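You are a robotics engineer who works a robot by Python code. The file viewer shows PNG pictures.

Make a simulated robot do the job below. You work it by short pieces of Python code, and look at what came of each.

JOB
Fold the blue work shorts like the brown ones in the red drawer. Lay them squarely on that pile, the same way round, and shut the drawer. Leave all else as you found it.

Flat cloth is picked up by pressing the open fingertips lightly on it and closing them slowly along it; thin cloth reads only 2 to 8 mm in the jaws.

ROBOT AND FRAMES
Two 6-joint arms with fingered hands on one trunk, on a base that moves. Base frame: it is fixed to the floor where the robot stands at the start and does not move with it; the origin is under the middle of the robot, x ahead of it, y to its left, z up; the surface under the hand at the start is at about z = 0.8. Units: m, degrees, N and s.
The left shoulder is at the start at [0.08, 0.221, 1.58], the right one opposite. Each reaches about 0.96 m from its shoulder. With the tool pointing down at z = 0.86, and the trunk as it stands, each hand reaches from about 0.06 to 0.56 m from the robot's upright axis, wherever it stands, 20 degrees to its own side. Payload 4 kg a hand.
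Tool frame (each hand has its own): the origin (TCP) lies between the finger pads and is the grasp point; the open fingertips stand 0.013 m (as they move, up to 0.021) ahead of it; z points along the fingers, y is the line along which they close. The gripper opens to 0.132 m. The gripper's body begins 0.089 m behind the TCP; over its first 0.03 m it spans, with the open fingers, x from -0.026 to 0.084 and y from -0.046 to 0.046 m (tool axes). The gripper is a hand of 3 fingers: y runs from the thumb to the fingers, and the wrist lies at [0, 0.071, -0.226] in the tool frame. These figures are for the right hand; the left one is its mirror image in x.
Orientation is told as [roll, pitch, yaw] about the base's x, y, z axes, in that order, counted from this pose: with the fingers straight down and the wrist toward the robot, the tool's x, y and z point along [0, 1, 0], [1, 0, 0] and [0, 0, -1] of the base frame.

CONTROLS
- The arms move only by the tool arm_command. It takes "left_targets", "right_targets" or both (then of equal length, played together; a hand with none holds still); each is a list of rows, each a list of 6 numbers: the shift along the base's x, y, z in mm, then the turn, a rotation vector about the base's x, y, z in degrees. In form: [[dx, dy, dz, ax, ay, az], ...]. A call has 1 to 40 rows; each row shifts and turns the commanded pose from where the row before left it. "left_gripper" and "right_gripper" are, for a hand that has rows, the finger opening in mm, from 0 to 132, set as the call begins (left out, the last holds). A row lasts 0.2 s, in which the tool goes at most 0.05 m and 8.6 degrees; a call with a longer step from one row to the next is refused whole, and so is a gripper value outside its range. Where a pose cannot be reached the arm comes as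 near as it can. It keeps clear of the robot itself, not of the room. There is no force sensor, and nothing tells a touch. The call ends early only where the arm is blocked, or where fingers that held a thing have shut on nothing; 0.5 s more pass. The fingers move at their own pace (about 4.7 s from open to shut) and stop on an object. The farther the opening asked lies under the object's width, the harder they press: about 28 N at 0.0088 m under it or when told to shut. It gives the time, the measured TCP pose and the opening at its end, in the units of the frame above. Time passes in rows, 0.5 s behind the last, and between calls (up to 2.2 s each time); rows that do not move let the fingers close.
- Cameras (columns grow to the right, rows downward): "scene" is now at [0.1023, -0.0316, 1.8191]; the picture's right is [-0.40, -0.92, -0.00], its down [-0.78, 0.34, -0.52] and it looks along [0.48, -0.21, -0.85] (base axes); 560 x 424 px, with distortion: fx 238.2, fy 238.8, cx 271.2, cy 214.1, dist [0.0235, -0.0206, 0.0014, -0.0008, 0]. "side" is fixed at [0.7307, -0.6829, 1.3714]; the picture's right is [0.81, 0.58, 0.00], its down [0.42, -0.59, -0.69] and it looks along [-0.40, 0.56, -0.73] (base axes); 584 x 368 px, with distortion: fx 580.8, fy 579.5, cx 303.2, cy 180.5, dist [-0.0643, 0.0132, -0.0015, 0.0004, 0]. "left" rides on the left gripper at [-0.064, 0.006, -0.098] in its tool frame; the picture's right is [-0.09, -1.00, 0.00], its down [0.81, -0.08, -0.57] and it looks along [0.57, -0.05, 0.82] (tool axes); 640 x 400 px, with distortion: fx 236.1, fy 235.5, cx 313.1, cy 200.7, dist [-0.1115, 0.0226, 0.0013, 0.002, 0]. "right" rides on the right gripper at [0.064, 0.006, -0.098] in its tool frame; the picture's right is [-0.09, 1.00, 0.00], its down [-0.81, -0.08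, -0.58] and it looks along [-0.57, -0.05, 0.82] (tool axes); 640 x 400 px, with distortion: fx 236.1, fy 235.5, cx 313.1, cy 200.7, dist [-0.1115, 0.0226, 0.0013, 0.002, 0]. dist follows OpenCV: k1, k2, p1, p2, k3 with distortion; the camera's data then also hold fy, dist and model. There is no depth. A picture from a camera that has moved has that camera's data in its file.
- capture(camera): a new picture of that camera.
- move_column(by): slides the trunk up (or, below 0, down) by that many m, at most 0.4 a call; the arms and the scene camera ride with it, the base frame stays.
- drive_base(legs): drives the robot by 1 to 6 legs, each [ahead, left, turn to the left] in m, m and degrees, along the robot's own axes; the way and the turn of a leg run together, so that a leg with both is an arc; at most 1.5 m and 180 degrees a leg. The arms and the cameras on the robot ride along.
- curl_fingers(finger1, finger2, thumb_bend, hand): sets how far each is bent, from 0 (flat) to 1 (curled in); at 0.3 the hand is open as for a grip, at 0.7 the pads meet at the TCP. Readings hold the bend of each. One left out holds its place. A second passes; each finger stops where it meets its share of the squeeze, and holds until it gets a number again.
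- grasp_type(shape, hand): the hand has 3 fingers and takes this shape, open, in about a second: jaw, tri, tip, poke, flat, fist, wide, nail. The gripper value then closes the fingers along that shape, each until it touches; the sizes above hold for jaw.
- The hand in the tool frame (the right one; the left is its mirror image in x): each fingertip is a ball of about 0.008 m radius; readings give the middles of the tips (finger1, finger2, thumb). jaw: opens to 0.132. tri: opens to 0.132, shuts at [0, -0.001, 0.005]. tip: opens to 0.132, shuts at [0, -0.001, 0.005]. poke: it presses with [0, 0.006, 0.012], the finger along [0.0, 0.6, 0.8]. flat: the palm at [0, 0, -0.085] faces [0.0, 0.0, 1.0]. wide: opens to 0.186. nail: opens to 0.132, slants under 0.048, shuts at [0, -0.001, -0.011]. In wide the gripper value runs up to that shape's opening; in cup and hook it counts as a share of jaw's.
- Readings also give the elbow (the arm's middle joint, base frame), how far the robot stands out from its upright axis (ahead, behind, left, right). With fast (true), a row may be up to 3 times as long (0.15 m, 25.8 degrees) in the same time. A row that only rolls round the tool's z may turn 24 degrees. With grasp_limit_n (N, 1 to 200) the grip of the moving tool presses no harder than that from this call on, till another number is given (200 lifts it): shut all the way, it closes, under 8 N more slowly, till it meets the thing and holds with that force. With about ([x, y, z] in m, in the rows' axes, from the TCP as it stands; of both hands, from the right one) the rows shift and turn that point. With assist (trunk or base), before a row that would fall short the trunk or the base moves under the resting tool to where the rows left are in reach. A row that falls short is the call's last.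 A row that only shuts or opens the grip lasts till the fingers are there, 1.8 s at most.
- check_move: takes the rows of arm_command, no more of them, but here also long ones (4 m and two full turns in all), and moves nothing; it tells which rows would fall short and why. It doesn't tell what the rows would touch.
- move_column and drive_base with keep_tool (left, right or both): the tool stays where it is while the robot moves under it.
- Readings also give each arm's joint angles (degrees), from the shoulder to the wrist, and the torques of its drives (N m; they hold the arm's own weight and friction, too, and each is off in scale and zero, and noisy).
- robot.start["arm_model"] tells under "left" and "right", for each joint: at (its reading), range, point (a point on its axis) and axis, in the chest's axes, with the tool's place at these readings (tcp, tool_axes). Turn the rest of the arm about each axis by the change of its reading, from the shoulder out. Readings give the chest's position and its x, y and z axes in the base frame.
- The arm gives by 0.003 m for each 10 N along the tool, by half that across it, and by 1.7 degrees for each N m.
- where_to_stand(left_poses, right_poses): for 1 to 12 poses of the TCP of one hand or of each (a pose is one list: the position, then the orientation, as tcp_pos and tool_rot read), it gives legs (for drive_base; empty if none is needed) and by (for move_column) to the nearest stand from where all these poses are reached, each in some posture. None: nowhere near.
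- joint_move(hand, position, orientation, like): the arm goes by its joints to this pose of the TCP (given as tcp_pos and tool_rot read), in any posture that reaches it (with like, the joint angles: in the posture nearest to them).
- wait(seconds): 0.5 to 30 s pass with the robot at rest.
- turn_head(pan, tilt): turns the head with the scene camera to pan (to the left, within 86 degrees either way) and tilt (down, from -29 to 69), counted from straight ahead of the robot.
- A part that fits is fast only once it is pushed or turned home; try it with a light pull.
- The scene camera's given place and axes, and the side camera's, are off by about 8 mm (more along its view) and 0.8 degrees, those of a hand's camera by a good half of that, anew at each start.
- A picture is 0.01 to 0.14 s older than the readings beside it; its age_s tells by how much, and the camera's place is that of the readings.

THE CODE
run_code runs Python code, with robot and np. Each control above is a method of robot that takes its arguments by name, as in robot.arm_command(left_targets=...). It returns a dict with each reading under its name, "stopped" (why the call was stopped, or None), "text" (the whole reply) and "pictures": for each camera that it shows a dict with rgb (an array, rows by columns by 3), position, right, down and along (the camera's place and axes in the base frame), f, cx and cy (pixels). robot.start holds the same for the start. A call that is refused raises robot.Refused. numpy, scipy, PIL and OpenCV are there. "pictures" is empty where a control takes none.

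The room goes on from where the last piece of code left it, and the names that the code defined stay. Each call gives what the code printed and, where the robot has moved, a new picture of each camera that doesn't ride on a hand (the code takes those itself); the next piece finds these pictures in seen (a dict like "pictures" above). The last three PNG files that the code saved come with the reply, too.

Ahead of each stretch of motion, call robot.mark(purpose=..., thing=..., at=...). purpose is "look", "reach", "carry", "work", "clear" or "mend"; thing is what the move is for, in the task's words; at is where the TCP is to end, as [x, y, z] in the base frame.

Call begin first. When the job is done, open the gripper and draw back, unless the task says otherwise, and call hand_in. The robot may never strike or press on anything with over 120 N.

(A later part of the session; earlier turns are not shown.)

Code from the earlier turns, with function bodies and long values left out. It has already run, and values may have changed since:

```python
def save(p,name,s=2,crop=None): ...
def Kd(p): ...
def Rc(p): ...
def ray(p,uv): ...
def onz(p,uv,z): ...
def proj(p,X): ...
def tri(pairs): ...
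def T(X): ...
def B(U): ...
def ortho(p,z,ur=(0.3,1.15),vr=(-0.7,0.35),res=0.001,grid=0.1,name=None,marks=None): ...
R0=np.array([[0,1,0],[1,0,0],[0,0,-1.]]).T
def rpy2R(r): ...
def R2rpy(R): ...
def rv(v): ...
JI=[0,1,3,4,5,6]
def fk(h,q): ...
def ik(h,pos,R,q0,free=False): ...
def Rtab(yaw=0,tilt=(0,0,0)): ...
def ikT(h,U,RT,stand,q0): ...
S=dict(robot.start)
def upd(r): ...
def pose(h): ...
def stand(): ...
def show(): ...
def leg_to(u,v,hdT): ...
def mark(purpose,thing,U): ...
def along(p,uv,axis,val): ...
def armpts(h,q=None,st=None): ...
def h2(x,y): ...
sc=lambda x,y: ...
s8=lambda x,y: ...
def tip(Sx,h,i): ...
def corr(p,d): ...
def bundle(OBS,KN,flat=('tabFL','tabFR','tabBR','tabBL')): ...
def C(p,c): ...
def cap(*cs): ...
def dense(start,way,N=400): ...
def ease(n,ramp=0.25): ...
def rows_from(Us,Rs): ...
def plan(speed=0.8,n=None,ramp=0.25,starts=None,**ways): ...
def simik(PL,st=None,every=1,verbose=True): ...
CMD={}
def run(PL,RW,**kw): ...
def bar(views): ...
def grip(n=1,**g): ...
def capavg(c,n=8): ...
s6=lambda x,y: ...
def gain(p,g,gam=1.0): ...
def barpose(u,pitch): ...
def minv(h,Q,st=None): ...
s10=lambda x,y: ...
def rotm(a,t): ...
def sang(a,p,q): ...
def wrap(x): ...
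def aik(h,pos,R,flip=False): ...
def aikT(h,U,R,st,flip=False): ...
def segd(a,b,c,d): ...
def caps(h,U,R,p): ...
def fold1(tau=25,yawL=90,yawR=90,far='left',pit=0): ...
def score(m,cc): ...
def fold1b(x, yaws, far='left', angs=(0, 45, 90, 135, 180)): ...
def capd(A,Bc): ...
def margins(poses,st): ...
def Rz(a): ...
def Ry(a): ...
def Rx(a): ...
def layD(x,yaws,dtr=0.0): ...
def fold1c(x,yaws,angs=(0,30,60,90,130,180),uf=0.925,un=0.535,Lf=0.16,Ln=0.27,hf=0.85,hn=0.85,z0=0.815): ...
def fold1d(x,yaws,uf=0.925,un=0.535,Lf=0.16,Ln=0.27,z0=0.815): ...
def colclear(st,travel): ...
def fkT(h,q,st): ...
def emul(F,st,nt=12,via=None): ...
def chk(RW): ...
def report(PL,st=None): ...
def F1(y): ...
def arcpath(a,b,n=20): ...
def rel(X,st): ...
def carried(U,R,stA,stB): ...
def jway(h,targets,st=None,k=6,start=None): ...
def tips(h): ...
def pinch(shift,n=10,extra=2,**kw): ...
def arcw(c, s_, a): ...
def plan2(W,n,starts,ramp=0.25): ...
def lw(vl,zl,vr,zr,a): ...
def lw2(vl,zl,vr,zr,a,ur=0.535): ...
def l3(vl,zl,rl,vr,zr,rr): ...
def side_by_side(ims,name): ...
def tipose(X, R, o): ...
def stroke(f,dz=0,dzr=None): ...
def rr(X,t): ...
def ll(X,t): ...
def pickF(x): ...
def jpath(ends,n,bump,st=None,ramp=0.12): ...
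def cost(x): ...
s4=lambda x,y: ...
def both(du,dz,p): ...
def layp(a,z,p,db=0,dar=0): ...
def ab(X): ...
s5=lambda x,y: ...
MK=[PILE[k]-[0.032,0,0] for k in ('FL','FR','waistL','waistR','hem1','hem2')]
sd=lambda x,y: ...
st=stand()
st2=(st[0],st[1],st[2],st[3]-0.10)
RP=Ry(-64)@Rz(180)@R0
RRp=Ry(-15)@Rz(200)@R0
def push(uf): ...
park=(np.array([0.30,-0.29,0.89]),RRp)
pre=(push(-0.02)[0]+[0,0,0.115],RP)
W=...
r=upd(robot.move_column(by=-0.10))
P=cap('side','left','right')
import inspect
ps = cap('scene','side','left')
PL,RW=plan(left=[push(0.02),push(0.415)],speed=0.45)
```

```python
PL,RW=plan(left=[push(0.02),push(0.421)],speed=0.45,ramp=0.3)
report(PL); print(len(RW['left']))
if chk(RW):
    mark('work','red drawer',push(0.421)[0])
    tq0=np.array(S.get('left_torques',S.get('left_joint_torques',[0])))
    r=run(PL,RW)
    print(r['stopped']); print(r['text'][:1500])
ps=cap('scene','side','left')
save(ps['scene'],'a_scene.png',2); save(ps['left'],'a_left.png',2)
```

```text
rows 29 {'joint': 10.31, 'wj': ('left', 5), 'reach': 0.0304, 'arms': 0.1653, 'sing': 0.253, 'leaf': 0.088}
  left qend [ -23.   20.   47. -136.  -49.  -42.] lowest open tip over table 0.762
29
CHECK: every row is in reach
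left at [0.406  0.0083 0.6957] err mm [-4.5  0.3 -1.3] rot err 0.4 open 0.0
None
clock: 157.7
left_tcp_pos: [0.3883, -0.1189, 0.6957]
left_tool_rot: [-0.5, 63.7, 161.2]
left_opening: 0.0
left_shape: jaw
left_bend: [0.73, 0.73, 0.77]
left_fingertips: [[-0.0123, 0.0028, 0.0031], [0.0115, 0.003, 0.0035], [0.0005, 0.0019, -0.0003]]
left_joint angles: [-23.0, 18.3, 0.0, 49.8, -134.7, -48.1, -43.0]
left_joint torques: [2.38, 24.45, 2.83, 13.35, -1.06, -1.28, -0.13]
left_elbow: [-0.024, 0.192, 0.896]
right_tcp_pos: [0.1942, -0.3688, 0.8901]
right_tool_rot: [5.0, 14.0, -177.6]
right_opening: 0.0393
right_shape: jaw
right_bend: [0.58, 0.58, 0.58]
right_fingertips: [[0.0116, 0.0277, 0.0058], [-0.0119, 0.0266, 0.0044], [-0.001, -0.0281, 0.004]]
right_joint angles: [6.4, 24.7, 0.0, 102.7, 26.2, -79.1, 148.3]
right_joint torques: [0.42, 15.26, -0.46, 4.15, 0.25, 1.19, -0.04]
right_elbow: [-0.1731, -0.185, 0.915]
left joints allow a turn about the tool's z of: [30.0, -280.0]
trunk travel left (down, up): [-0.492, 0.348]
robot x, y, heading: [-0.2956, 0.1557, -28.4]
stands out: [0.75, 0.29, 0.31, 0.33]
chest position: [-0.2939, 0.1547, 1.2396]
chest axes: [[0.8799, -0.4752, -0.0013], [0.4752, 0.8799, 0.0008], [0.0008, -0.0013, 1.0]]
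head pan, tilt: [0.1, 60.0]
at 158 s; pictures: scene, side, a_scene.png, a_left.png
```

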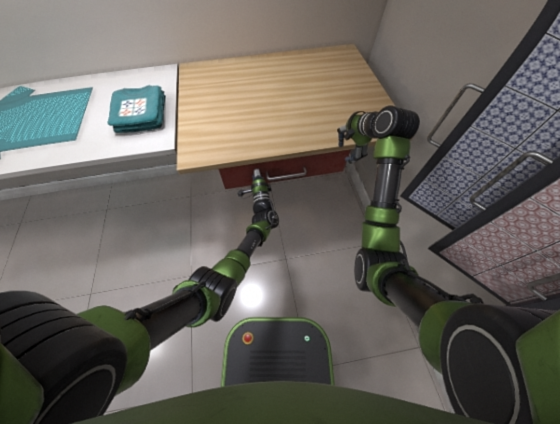

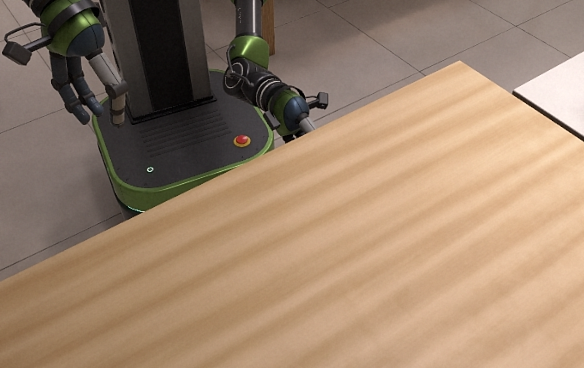

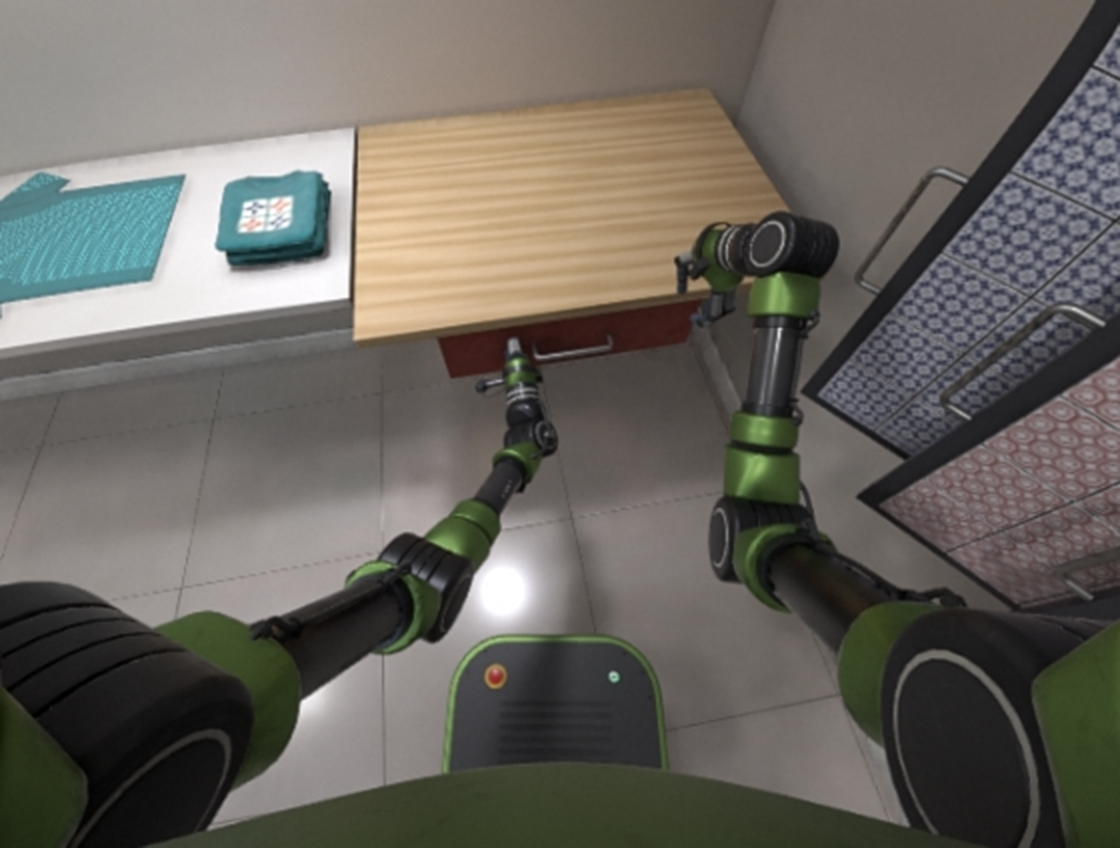

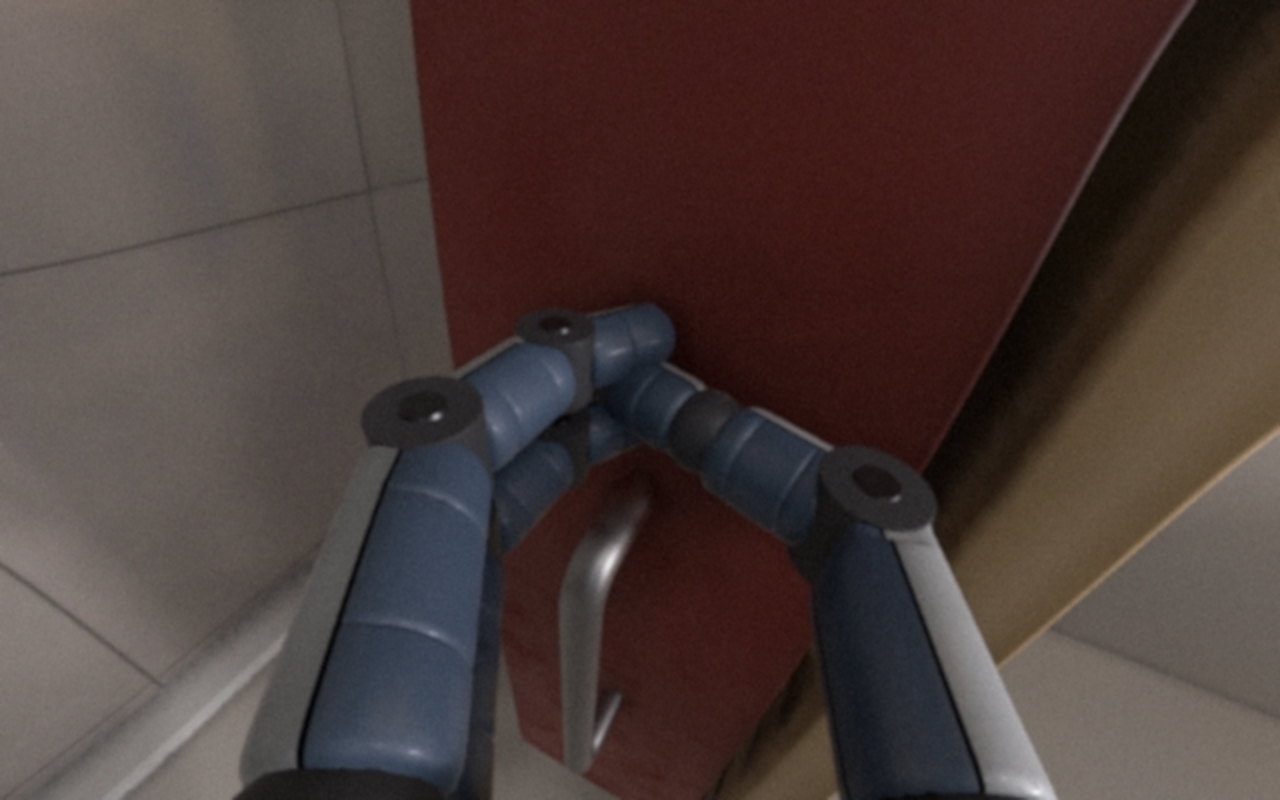

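```python
print(tips('left'))
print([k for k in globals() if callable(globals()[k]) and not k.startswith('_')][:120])
pa=capavg('scene',6)
print(type(pa), list(pa.keys()))
save(gain(pa,1.6),'b_scene.png',6,crop=(205,140,365,205))
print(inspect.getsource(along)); 
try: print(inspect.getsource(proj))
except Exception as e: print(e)
```

```text
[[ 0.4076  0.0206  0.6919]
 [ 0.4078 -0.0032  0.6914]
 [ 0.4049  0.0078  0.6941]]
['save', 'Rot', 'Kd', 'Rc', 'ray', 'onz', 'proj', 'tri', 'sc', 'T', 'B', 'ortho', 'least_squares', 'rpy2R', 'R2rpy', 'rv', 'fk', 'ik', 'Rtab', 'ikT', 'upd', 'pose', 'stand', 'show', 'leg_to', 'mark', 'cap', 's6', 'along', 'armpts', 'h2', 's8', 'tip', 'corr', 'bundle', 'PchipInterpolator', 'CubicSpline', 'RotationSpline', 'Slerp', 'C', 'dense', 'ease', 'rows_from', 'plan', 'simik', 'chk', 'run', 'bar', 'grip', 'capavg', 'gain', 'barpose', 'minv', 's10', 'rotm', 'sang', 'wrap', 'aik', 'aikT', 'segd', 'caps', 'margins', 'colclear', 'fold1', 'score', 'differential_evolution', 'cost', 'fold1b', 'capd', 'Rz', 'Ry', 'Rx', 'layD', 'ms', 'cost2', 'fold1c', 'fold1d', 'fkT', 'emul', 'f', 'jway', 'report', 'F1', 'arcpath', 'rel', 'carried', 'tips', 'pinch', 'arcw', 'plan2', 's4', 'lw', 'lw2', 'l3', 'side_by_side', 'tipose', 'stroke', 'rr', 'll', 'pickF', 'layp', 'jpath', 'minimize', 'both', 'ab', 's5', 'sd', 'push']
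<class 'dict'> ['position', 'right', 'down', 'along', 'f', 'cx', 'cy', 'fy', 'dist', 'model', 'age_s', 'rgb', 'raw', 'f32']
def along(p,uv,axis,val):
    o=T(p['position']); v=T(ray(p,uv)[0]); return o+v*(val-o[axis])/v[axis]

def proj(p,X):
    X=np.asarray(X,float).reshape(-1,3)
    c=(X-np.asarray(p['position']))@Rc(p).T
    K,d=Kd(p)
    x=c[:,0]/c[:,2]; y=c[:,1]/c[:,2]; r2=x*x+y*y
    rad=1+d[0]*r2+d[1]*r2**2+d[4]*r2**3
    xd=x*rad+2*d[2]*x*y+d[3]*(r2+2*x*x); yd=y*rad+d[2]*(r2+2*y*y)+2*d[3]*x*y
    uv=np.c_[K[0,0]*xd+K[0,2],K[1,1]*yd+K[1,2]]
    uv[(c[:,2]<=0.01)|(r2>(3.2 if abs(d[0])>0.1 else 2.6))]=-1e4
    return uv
at 158 s; pictures: b_scene.png
```

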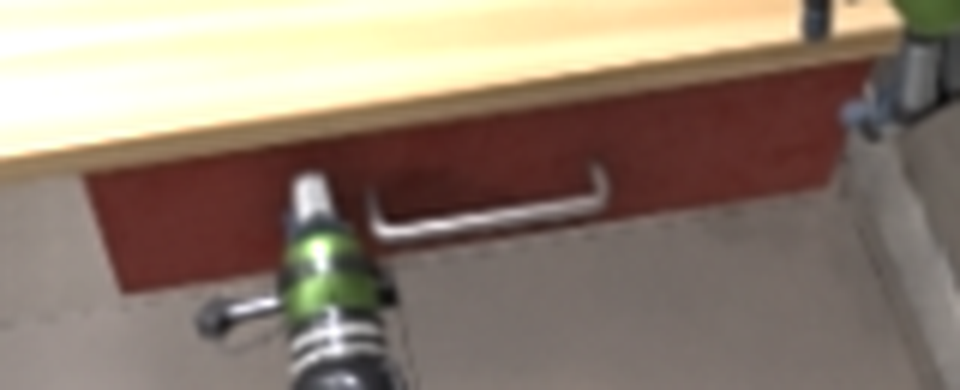

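```python
c6=lambda x,y:(205+x/6-0.5,140+y/6-0.5)
print('corner',along(pa,c6(123,294),2,0.624))
print('corner R',along(pa,c6(829,186),2,0.624))
print('bar',along(pa,c6(490,219),2,0.695))
print('table edge',along(pa,c6(300,114),2,0.80),along(pa,c6(600,73),2,0.80))
pl=capavg('left',4)
save(gain(pl,1.8),'b_left.png',2)
# hand camera: the handle's bar and the front's edges
for name,uv,ax,val in [('bar',h2(581,650),2,0.695),('bottom edge',h2(430,190),2,0.624),('bottom edge2',h2(414,20),2,0.624)]:
    print(name,along(pl,uv,ax,val))
```

```text
corner [0.4171 0.1522 0.624 ]
corner R [ 0.4194 -0.3853  0.624 ]
bar [ 0.3809 -0.1127  0.695 ]
table edge [0.403  0.0085 0.8   ] [ 0.4016 -0.1846  0.8   ]
bar [ 0.3861 -0.0858  0.695 ]
bottom edge [0.4175 0.0428 0.624 ]
bottom edge2 [0.418 0.083 0.624]
at 158 s; pictures: b_left.png
```

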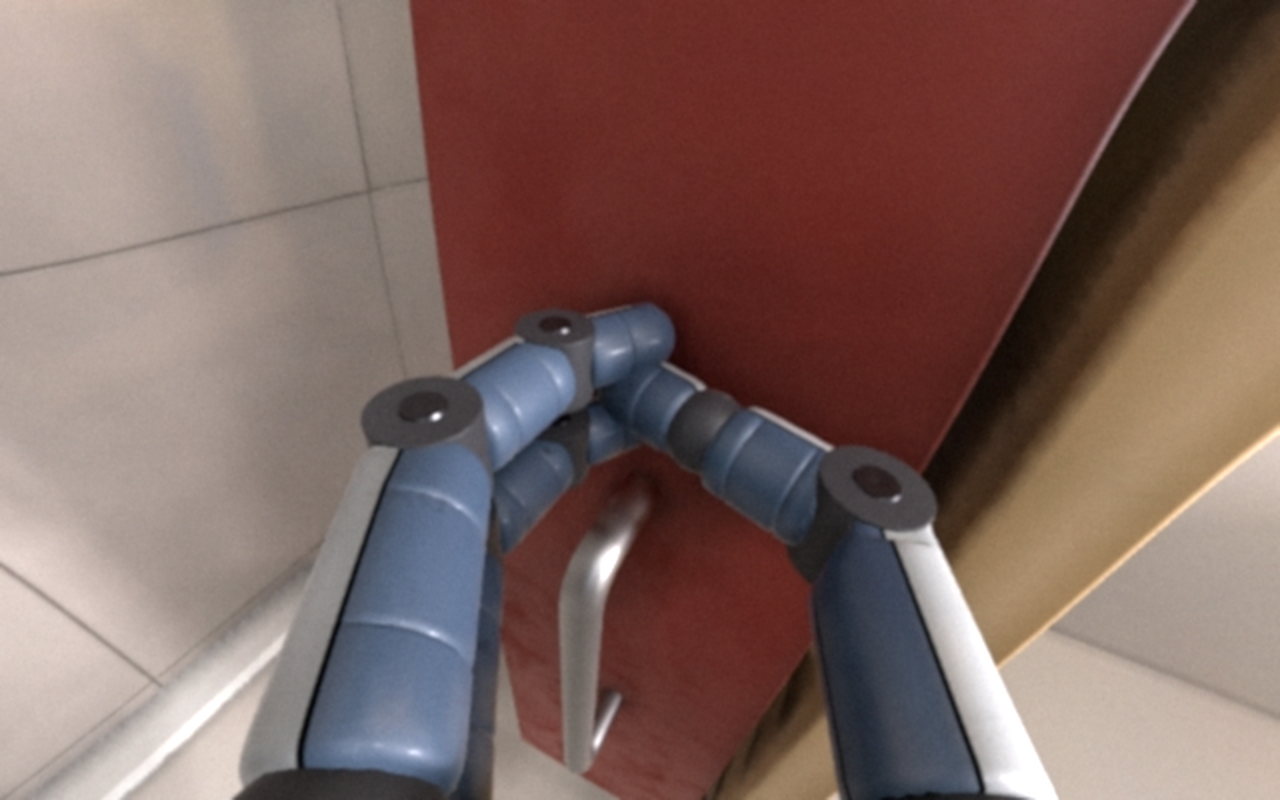

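```python
U0=pose('left')[0].copy(); t0=tips('left').copy()
PL,RW=plan(left=[push(0.427)],n=3,ramp=0,starts={'left':CMD['left']})
print(np.round(RW['left'],2))
if chk(RW):
    mark('work','red drawer',push(0.427)[0])
    r=run(PL,RW); print(r['stopped'])
print('moved mm',(pose('left')[0]-U0)*1000); print((tips('left')-t0)*1000)
print(S['left_joint torques'] if 'left_joint torques' in S else [ (k,S[k]) for k in S if 'torq' in k])
pb=capavg('scene',6); pl2=capavg('left',4)
save(gain(pb,1.6),'b_scene2.png',6,crop=(205,140,365,205)); save(gain(pl2,1.8),'b_left2.png',2)
```

```text
[[ 1.9  -0.62  0.    0.    0.    0.  ]
 [ 1.9  -0.62  0.    0.    0.    0.  ]
 [ 1.9  -0.62  0.   -0.    0.   -0.  ]]
CHECK: every row is in reach
left at [0.4065 0.0083 0.6966] err mm [-10.    0.3  -0.4] rot err 0.5 open 0.0013
None
moved mm [ 0.4425 -0.0651  0.9   ]
[[ 0.4403 -0.0596  0.9166]
 [-0.8668 -0.4543  0.7388]
 [ 2.5317  0.1123  4.4413]]
[5.08, 29.03, 2.24, 12.87, -0.88, -0.56, 0.08]
at 159 s; pictures: scene, side, b_scene2.png, b_left2.png
```

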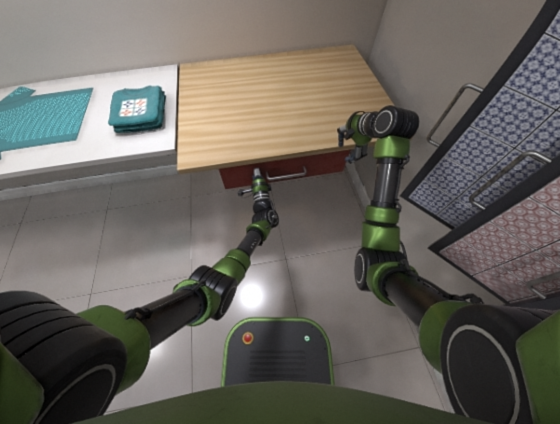

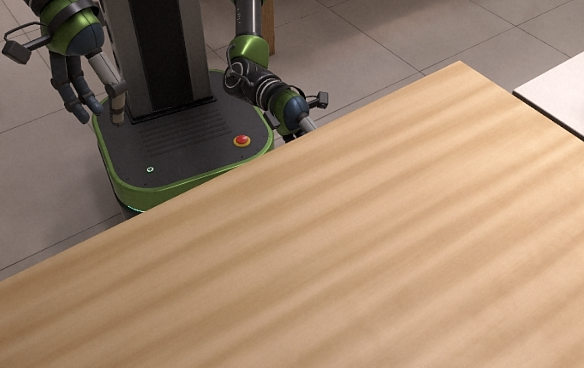

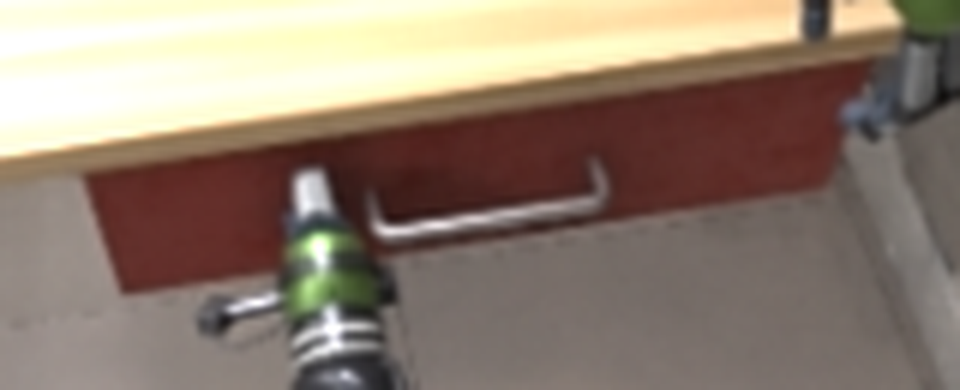

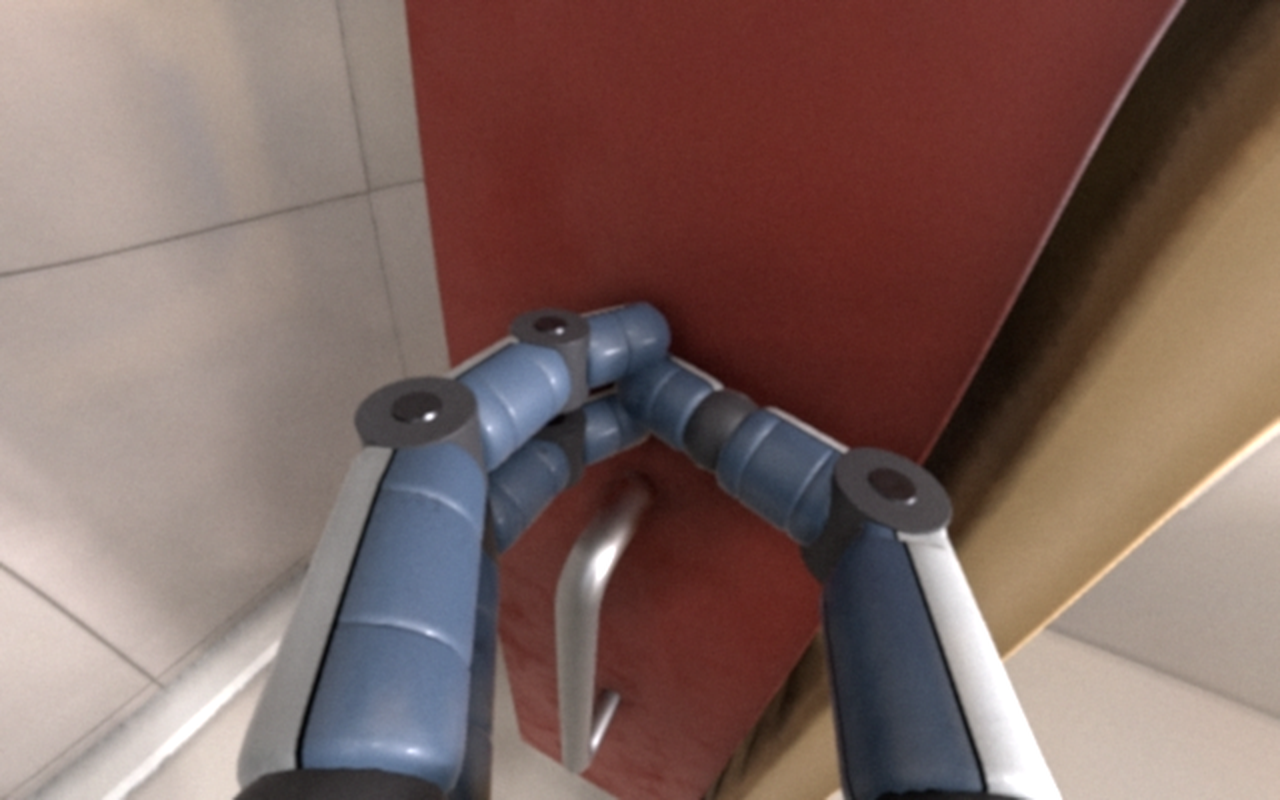

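```python
Uend=np.array([0.22,0.03,0.715])
PL,RW=plan(left=[(np.array([0.33,0.010,0.699]),RP),(Uend,RP)],n=14,ramp=0.2,starts={'left':CMD['left']})
report(PL); print(np.round(RW['left'],1))
RW2={'left':[list(map(float,r)) for r in RW['left']],'right':[[0,0,0,0,0,0]]*len(RW['left'])}
if chk(RW2):
    mark('clear','red drawer',Uend)
    r=upd(robot.arm_command(left_targets=RW2['left'],right_targets=RW2['right'],left_gripper=132,right_gripper=132))
    print(r['stopped'],pose('left')[0],S['left_opening'],pose('right')[0],S['right_opening'])
```

```text
rows 14 {'joint': 24.04, 'wj': ('right', 6), 'reach': 0.025, 'arms': 0.1876, 'sing': 0.307, 'leaf': 0.088}
  left qend [ -39.   -9.   86. -117.  -55.  -63.] lowest open tip over table 0.762
[[ -3.    1.    0.    0.    0.    0. ]
 [ -9.1   3.    0.1   0.    0.    0. ]
 [-15.1   5.2   0.2   0.    0.    0. ]
 [-16.8   5.9   0.4   0.    0.    0. ]
 [-16.7   6.    0.5   0.    0.    0. ]
 [-16.6   6.1   0.6   0.    0.    0. ]
 [-16.4   6.4   0.9  -0.    0.    0. ]
 [-16.    7.3   1.6   0.    0.    0. ]
 [-15.7   8.    2.2   0.    0.    0. ]
 [-15.4   8.7   2.7   0.    0.    0. ]
 [-15.1   9.2   3.1   0.    0.    0. ]
 [-13.3   8.5   3.1   0.    0.    0. ]
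 [ -7.9   5.2   1.9   0.    0.    0. ]
 [ -2.6   1.7   0.7   0.    0.    0. ]]
CHECK: every row is in reach
None [0.2205 0.0305 0.7143] 0.1315 [ 0.3008 -0.2894  0.89  ] 0.1317
at 162 s; pictures: scene, side
```

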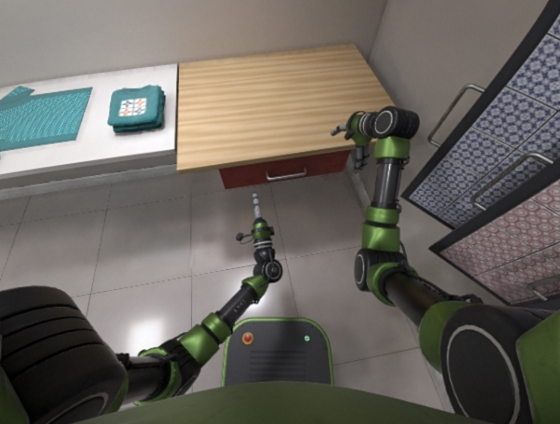

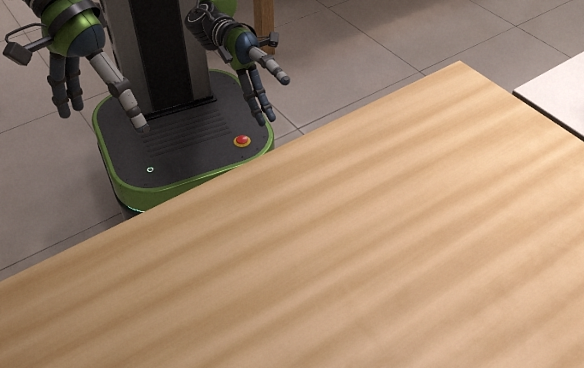

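```python
pc=capavg('scene',6); pl3=capavg('left',4); pr3=capavg('right',4)
save(gain(pc,1.6),'c_scene.png',6,crop=(205,140,365,205)); save(gain(pl3,1.5),'c_left.png',2); save(gain(pr3,1.3),'c_right.png',2)
import cv2
def sh(a,b,box):
    x0,y0,x1,y1=box
    A=np.asarray(a['rgb'],np.float32).mean(2)[y0:y1,x0:x1]; Bq=np.asarray(b['rgb'],np.float32).mean(2)[y0:y1,x0:x1]
    w=np.eye(2,3,dtype=np.float32)
    cv2.findTransformECC(A,Bq,w,cv2.MOTION_TRANSLATION,(3,100,1e-6),None,1); return w[:,2]
print('handle shift px',sh(pb,pc,(276,164,315,186)),'table corner shift px',sh(pb,pc,(165,150,200,180)))
```

```text
handle shift px [0.2507 0.0347] table corner shift px [-0.2539  0.1274]
at 162 s; pictures: c_scene.png, c_left.png, c_right.png
```

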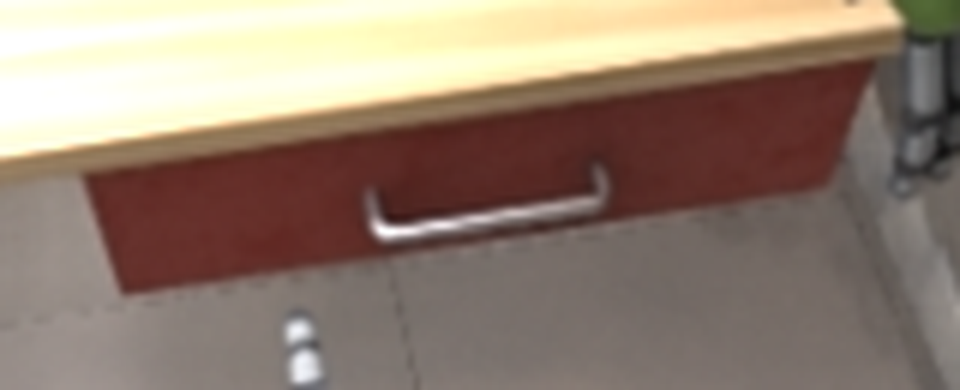

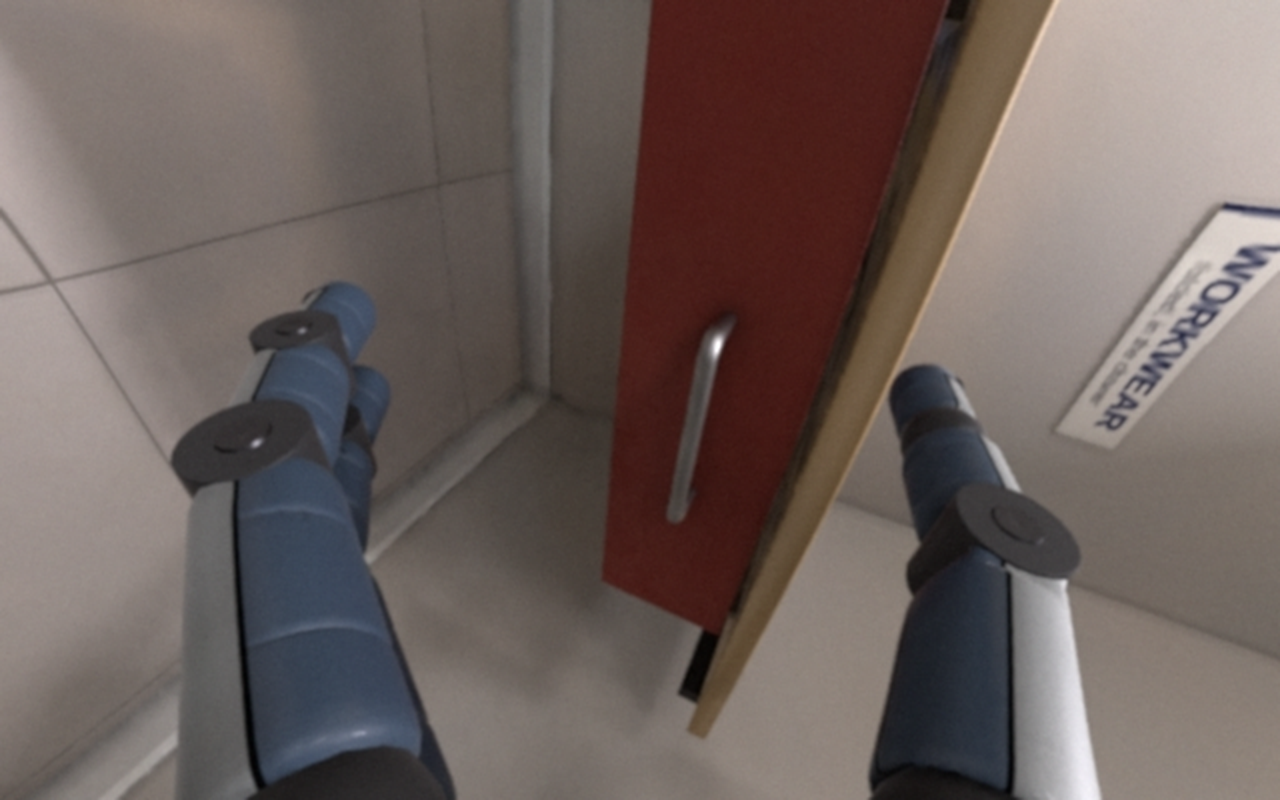

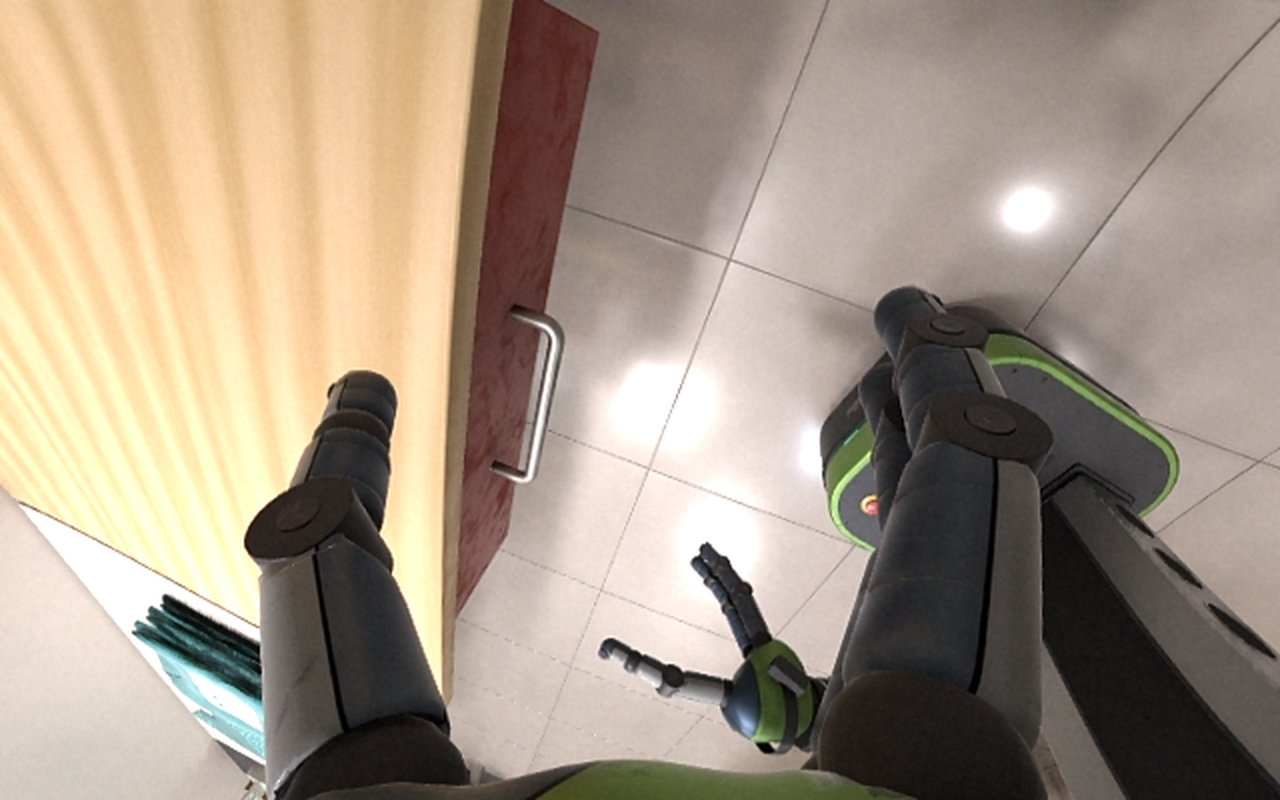

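Request:
hand_in()

```text
Handed in.
```

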